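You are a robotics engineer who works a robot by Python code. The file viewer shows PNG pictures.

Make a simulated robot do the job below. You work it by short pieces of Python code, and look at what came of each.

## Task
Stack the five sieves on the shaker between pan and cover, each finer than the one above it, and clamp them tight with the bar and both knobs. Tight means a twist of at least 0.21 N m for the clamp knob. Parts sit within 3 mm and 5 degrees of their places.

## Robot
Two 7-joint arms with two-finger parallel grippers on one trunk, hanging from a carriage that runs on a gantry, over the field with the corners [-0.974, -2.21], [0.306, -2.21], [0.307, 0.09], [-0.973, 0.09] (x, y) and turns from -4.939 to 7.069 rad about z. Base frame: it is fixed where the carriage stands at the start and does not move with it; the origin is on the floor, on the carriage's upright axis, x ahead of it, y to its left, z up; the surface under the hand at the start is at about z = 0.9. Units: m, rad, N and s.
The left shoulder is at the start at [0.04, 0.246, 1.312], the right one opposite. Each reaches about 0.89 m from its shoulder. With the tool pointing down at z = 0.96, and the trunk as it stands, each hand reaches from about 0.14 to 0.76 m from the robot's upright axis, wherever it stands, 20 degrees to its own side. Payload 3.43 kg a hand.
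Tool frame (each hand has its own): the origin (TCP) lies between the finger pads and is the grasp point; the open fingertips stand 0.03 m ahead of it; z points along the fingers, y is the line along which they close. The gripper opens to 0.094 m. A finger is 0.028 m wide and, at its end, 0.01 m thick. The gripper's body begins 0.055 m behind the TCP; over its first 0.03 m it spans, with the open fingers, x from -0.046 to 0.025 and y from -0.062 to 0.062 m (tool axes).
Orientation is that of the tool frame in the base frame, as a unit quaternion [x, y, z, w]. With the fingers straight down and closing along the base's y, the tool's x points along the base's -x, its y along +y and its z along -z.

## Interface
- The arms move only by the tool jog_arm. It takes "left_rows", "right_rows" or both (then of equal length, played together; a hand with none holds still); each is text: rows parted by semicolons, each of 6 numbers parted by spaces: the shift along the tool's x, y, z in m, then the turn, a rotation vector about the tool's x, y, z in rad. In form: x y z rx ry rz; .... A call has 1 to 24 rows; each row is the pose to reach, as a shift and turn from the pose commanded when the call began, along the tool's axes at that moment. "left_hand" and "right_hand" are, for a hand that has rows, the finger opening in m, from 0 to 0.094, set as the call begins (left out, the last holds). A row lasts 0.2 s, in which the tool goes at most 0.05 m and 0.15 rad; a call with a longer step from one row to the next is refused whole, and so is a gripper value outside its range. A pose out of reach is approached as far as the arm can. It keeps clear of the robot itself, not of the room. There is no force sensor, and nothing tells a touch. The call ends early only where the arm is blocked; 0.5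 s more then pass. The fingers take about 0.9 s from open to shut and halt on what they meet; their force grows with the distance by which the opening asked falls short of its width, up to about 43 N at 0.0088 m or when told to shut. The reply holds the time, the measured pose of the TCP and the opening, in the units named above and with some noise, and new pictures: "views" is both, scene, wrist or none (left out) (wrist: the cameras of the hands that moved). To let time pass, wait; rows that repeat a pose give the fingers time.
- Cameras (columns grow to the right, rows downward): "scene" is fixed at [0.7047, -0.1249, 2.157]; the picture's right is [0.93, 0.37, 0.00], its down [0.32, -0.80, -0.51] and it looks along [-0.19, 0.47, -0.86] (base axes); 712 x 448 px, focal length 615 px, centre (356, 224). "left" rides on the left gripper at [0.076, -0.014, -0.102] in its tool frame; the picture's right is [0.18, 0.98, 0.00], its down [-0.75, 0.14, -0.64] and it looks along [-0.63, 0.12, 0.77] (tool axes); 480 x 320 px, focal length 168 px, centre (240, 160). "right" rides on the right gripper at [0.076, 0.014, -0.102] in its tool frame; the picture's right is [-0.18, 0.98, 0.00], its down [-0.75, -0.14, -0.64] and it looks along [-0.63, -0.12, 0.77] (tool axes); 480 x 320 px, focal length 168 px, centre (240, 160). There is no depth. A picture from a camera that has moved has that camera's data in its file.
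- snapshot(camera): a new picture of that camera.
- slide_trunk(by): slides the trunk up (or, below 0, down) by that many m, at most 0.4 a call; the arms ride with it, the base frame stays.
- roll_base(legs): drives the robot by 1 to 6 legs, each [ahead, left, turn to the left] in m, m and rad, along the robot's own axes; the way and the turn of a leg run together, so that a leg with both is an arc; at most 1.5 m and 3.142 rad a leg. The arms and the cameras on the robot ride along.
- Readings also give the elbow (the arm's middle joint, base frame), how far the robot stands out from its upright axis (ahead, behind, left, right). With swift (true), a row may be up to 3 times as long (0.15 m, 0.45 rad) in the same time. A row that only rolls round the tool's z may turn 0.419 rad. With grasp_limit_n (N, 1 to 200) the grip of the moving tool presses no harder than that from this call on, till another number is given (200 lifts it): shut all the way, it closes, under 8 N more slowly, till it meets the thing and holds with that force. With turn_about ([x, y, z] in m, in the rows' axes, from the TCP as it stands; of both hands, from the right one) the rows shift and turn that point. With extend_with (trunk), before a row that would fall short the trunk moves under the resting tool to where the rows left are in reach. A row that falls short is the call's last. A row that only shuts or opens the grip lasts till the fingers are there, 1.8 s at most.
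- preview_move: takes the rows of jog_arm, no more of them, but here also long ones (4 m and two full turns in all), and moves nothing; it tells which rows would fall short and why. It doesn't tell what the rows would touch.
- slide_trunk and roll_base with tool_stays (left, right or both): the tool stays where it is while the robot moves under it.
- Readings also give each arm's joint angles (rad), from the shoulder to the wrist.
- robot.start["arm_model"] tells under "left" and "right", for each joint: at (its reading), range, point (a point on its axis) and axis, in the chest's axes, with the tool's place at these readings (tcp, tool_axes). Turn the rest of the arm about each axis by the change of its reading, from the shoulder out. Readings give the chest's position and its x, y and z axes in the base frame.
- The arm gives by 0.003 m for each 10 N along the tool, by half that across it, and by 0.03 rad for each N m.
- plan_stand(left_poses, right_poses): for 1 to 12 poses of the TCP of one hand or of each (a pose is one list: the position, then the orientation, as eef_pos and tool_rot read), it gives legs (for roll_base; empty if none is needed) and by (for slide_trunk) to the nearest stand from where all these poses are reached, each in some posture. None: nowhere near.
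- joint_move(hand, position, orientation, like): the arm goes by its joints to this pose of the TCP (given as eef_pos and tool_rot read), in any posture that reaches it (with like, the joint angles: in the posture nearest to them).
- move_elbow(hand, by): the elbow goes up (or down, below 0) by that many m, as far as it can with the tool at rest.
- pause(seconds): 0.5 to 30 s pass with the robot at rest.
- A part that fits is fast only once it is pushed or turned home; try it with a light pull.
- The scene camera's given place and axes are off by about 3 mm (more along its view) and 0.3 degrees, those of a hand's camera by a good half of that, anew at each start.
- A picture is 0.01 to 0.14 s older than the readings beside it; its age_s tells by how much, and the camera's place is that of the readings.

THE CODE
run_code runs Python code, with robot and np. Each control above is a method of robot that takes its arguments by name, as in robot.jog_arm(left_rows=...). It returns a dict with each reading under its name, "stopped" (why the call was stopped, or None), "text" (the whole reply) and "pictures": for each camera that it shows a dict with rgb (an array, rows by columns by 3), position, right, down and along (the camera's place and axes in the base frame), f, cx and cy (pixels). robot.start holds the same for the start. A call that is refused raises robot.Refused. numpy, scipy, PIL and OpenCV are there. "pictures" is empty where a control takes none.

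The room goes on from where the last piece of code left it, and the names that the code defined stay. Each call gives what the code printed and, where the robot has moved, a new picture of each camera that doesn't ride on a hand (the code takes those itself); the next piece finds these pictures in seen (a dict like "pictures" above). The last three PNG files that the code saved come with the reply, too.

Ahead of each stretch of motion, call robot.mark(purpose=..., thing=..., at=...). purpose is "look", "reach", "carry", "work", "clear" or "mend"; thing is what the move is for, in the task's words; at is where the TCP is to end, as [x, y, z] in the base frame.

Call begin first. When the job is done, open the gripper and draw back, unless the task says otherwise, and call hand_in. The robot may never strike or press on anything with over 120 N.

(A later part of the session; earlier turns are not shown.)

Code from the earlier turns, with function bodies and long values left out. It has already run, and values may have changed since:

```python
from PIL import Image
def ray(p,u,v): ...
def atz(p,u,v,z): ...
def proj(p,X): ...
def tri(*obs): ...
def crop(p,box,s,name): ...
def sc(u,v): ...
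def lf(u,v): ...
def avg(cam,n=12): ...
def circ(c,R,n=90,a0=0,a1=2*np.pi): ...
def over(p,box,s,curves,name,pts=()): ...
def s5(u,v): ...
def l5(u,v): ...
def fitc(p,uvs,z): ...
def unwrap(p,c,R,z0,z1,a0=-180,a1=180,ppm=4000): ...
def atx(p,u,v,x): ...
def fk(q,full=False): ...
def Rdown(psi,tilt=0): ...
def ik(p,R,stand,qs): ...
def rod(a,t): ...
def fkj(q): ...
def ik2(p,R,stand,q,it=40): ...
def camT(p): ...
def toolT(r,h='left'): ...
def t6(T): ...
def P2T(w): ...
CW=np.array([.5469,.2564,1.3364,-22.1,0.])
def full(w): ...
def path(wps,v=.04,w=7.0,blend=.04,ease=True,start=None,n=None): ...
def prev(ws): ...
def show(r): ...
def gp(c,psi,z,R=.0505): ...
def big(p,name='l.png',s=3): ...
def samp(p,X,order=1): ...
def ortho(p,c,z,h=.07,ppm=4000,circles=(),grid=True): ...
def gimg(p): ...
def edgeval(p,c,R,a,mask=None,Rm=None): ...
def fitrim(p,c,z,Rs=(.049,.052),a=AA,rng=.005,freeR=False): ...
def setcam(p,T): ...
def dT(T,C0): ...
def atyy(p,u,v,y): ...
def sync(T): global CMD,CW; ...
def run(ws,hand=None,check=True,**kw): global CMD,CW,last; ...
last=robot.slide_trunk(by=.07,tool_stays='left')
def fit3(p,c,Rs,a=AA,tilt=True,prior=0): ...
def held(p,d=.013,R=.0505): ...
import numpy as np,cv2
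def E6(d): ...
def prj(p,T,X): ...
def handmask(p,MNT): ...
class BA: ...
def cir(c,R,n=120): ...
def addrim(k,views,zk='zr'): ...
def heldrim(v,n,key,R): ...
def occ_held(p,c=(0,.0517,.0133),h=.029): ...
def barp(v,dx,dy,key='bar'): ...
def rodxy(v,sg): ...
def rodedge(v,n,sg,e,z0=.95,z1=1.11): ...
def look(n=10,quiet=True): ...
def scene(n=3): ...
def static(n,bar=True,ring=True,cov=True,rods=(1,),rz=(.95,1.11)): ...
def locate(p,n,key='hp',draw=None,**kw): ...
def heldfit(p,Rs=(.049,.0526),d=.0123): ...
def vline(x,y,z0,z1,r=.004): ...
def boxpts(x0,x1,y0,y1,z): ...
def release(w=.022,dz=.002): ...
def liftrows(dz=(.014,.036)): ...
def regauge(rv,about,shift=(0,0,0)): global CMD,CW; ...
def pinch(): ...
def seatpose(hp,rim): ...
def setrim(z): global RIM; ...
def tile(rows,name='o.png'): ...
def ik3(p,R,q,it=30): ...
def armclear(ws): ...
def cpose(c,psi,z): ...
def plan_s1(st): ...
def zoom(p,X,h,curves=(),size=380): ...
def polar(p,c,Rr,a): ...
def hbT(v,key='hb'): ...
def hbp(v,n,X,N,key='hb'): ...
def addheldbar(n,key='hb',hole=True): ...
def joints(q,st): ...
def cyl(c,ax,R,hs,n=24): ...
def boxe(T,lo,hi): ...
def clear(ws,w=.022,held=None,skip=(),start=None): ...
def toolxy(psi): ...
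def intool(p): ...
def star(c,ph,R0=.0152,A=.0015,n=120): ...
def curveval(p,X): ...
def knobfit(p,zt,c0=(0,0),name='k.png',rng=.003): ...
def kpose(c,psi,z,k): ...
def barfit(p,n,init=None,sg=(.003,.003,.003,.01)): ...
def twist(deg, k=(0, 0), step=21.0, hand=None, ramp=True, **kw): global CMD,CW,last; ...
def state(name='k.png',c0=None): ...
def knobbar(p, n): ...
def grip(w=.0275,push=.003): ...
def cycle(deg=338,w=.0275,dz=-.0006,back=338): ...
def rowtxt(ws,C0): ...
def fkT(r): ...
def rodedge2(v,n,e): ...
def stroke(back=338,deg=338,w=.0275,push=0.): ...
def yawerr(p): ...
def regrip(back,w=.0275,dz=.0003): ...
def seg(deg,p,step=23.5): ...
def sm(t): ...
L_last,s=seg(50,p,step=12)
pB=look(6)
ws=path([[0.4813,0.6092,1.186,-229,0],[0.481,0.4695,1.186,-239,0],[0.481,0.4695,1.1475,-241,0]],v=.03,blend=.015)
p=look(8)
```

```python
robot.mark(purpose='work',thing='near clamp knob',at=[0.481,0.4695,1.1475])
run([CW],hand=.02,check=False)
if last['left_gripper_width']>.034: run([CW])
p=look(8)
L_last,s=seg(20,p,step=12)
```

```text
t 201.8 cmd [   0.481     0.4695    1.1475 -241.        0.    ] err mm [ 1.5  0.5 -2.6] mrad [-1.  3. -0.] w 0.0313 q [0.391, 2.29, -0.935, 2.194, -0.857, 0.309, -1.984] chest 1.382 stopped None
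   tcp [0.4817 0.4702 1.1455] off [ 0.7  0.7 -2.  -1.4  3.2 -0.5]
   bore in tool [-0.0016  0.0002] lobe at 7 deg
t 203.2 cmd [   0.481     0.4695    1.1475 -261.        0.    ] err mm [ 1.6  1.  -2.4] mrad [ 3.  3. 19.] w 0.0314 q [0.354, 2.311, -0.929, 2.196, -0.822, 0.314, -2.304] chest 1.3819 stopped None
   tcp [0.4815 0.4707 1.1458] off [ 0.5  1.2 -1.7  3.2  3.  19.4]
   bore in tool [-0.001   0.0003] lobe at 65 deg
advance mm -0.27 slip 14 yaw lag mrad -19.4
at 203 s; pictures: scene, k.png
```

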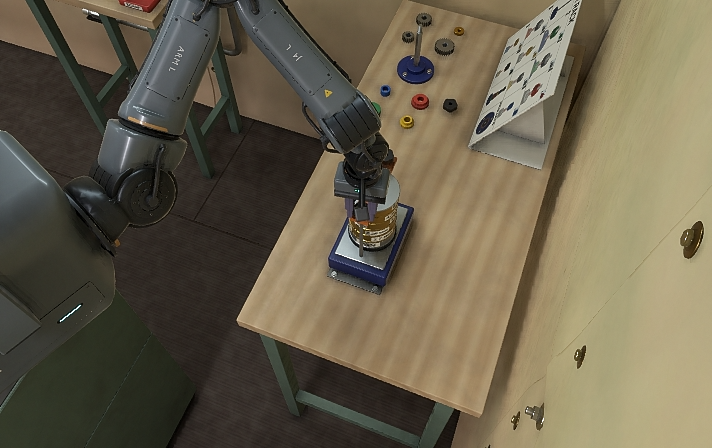

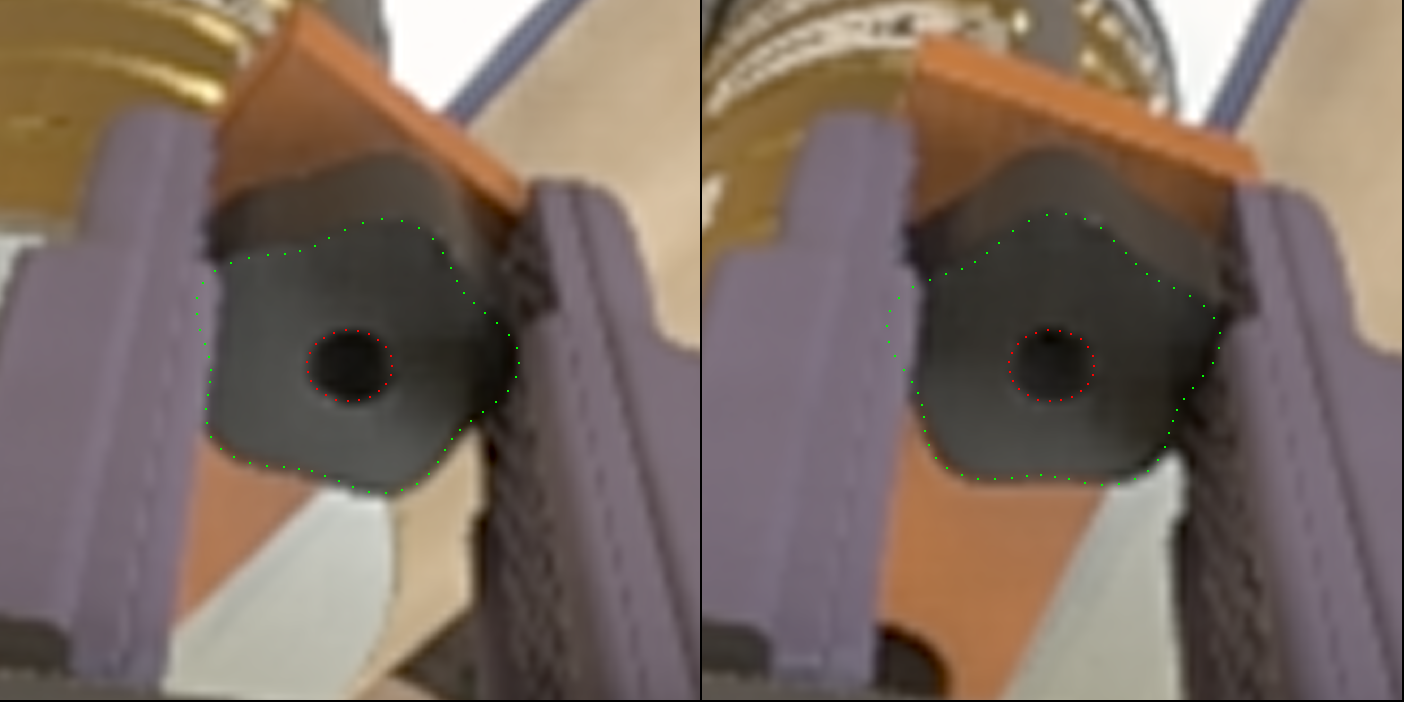

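```python
ws=path([[0.481,0.4695,1.195,-261,0],[0.481,0.35,1.22,-261,0]],v=.035,blend=.02)
print(np.round(ws,4));print(prev(ws))
robot.mark(purpose='clear',thing='near clamp knob',at=[0.481,0.35,1.22])
run([CW],hand=.094,check=False)
if last['left_gripper_width']<.05: run([CW])
pA=look(4);knobfit(pA,.0154,name=None)
run(ws)
p=look(12);big(p)
ps=scene(12)
im=Image.fromarray(np.clip(ps['rgb'],0,255).astype(np.uint8)) if isinstance(ps,dict) else None
im.crop((300,120,450,310)).resize((900,1140),Image.BICUBIC).save('s.png')
```

```text
[[   0.481     0.4695    1.1614 -261.        0.    ]
 [   0.481     0.4662    1.1886 -261.        0.    ]
 [   0.481     0.4396    1.2012 -261.        0.    ]
 [   0.481     0.4098    1.2075 -261.        0.    ]
 [   0.481     0.3799    1.2137 -261.        0.    ]
 [   0.481     0.36      1.2179 -261.        0.    ]
 [   0.481     0.35      1.22   -261.        0.    ]]
every row is in reach
t 204.9 cmd [   0.481     0.4695    1.1475 -261.        0.    ] err mm [1.2 1.4 0.4] mrad [-2.  1. -1.] w 0.094 q [0.356, 2.314, -0.93, 2.196, -0.817, 0.319, -2.327] chest 1.382 stopped None
   tcp [0.4822 0.4711 1.1476] off [ 1.2  1.6  0.1 -0.9  1.2 -2.2]
   bore in tool [0.0001 0.0004] lobe at 60 deg
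t 206.7 cmd [   0.481    0.35     1.22  -261.       0.   ] err mm [-2.2 -0.4  0.9] mrad [ 1.  2. -1.] w 0.094 q [0.401, 2.264, -0.445, 2.41, -1.108, 0.445, -1.95] chest 1.3814 stopped None
   tcp [0.4791 0.3501 1.2203] off [-1.9  0.1  0.3  0.6  2.5 -1.6]
at 207 s; pictures: scene, l.png, s.png
```

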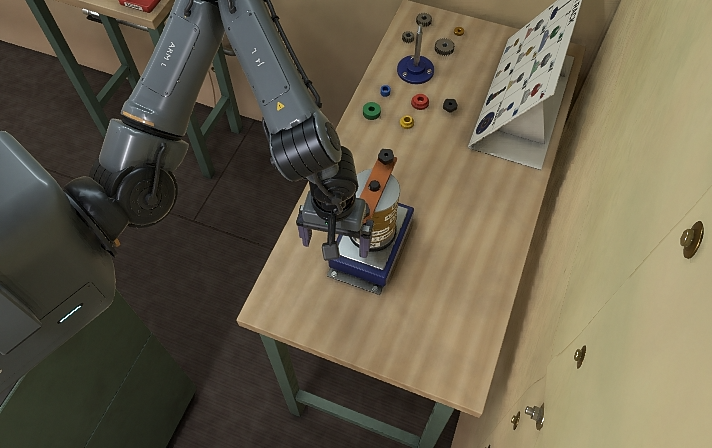

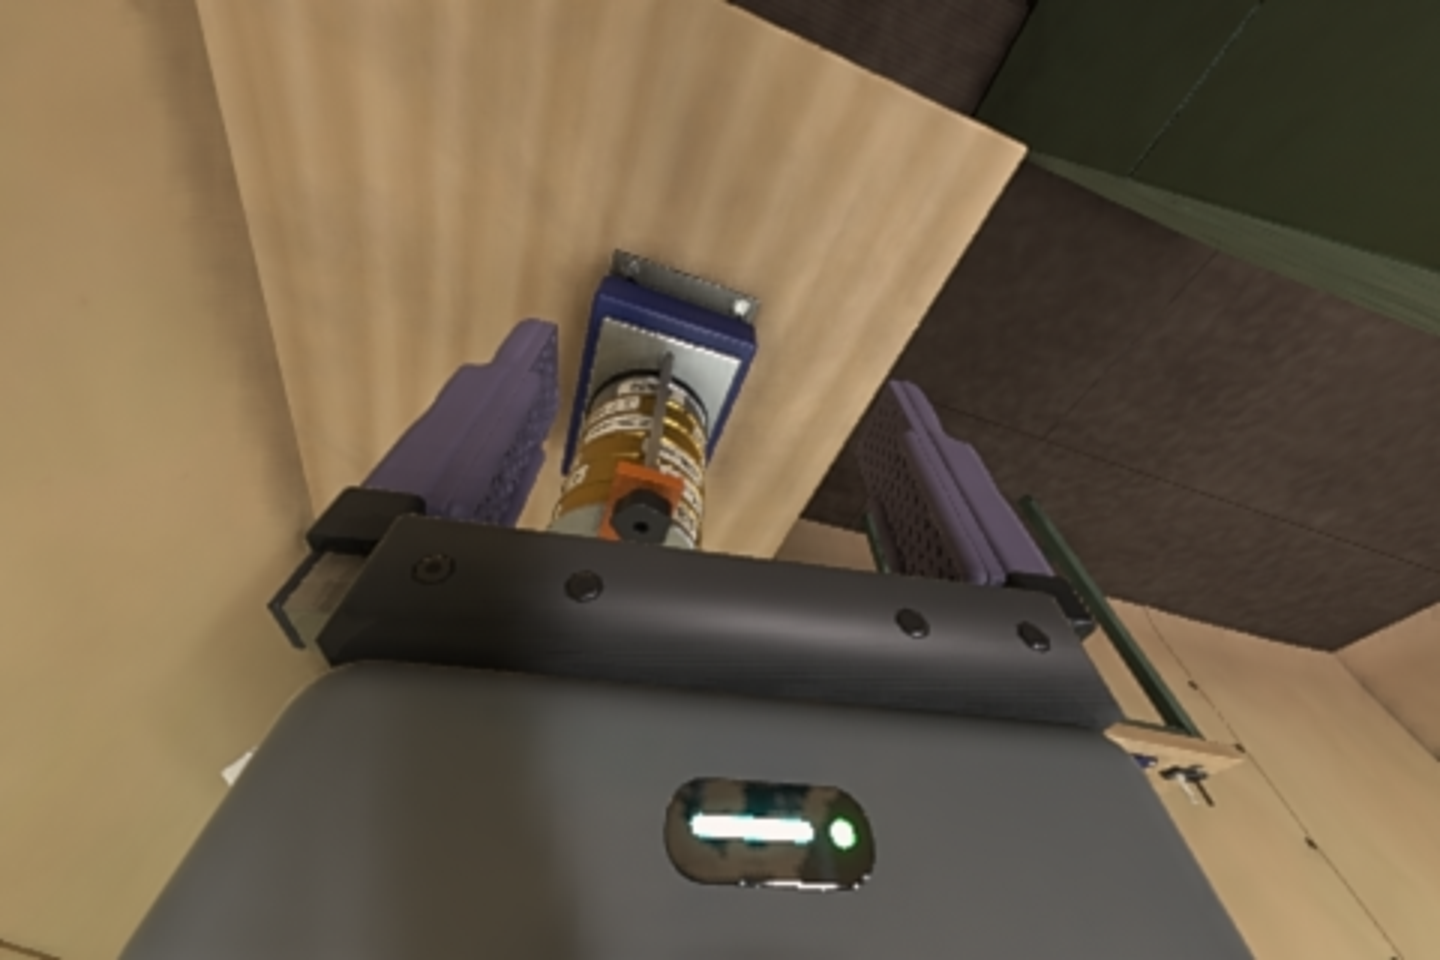

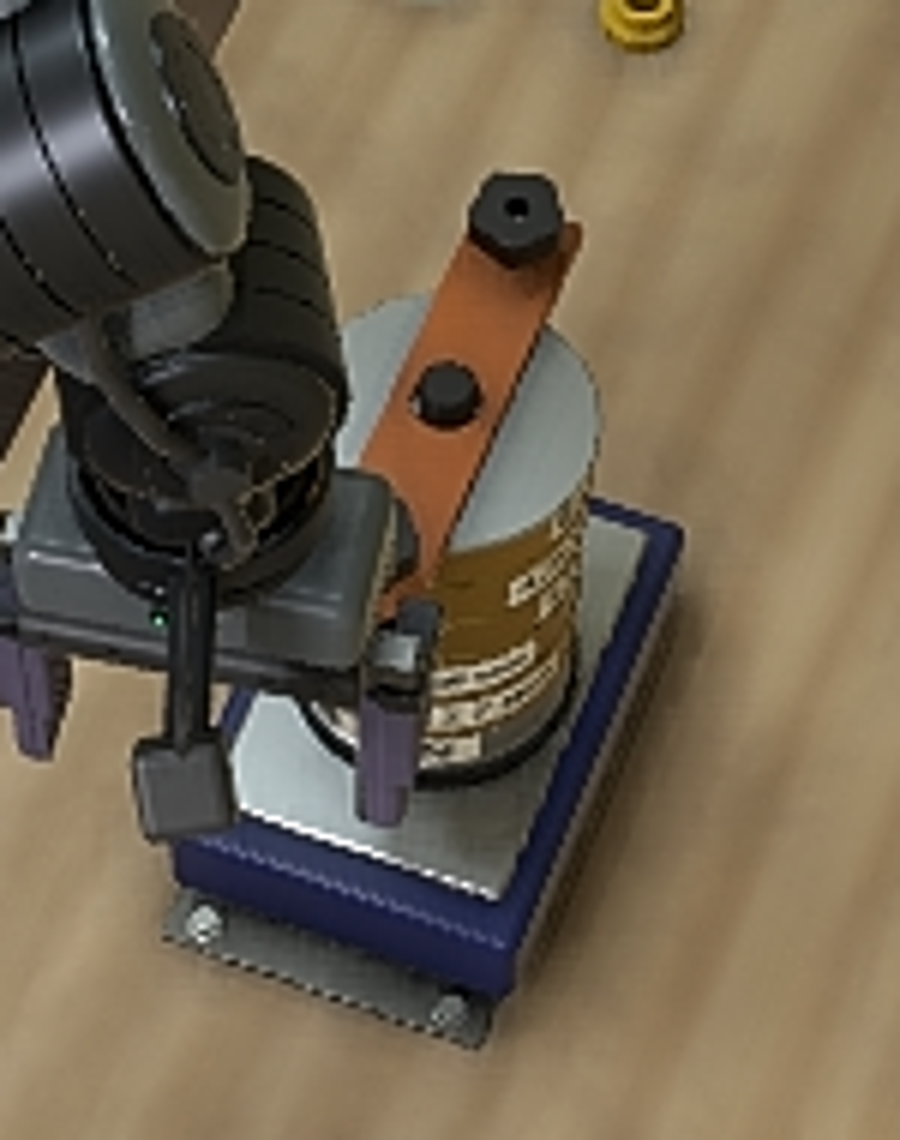

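```python
def rect(p,c,z,half=.028,size=560):
    # top-down view in the base frame at height z
    u=np.linspace(-half,half,size);X,Y=np.meshgrid(c[0]+u,c[1]-u)
    P=np.stack([X,Y,np.full_like(X,z)],-1)-np.array(p['position'])
    d=P@np.array(p['along']);x=p['cx']+p['f']*(P@np.array(p['right']))/d;y=p['cy']+p['f']*(P@np.array(p['down']))/d
    import cv2
    im=cv2.remap(np.asarray(p['rgb'],np.float32),(x-.5).astype(np.float32),(y-.5).astype(np.float32),cv2.INTER_CUBIC)
    return np.clip(255*(np.clip(im,0,255)/255)**.6,0,255).astype(np.uint8)
ims=[rect(x,(0.4813,0.470),1.134) for x in (L_last,pA,p)]
Image.fromarray(np.hstack(ims)).save('k.png')
s0=np.asarray(robot.start['pictures']['scene']['rgb']);s1=np.clip(ps['rgb'],0,255).astype(np.uint8)
Image.fromarray(np.hstack([s0[0:320,230:600],s1[0:320,230:600]])).resize((1480,640),Image.BICUBIC).save('s.png')
```

```text
at 207 s; pictures: k.png, s.png
```

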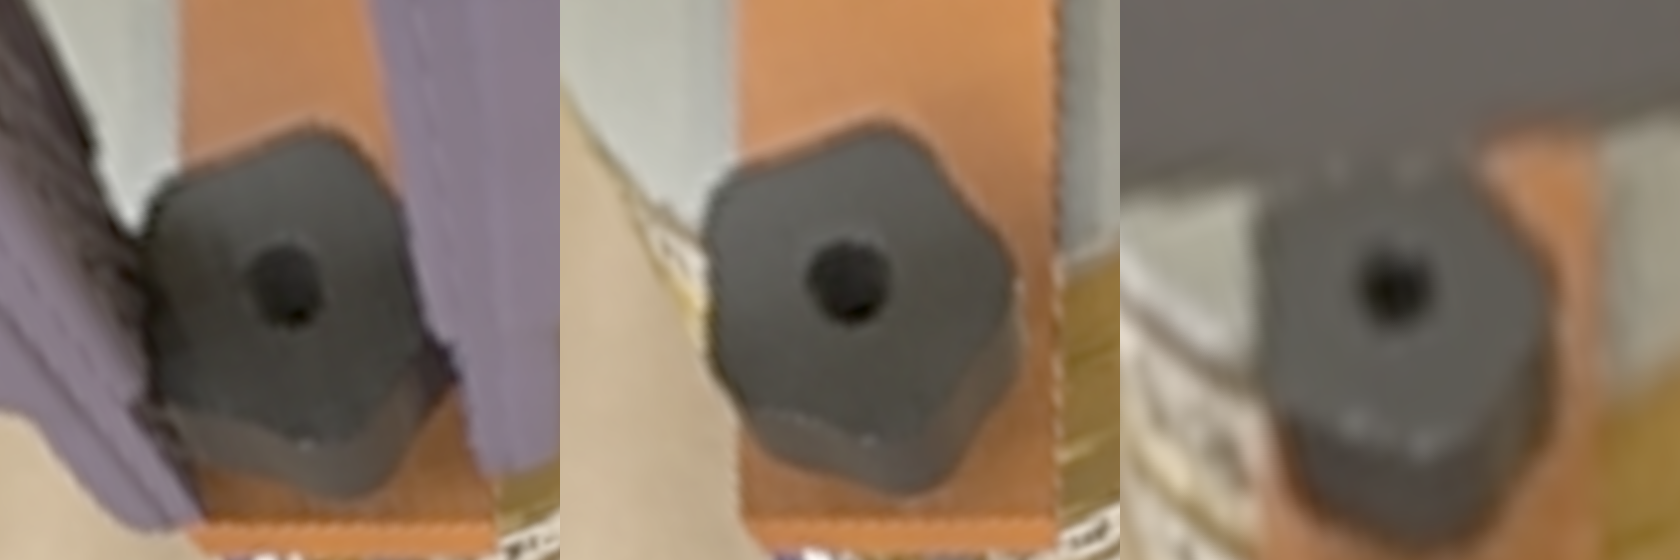

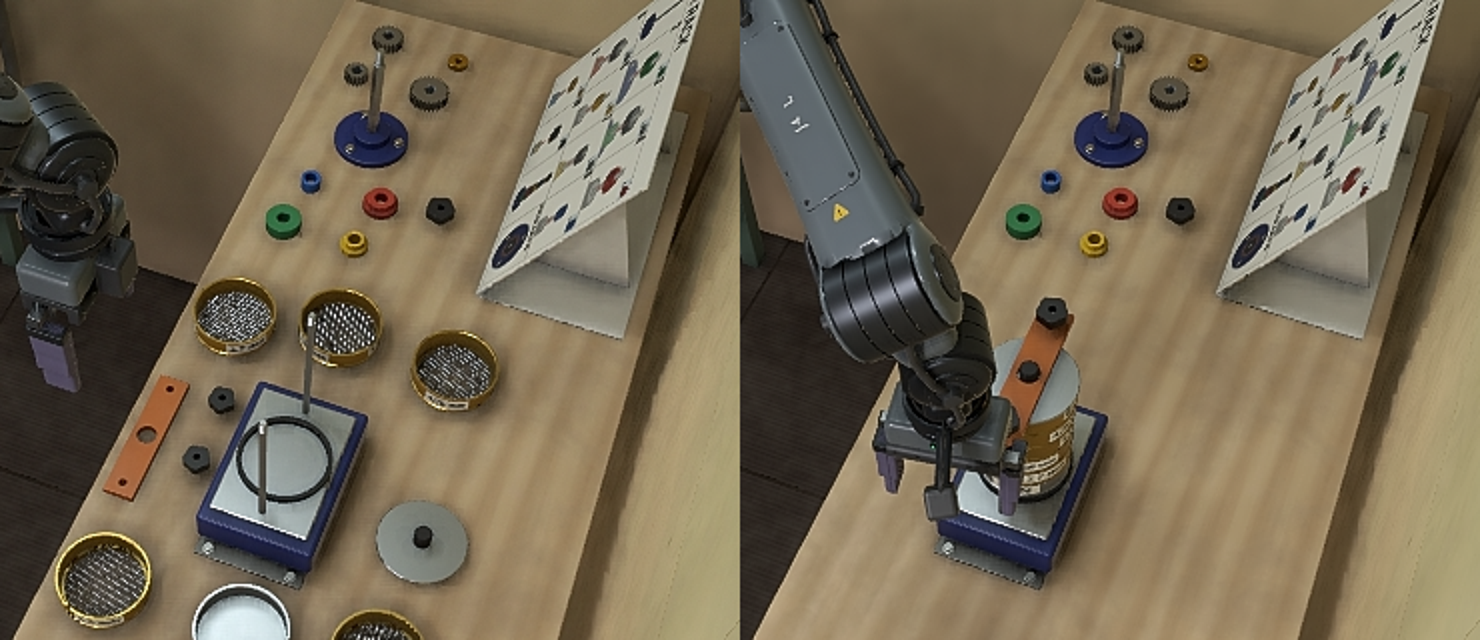

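Request:
hand_in()

```text
Handed in.
```

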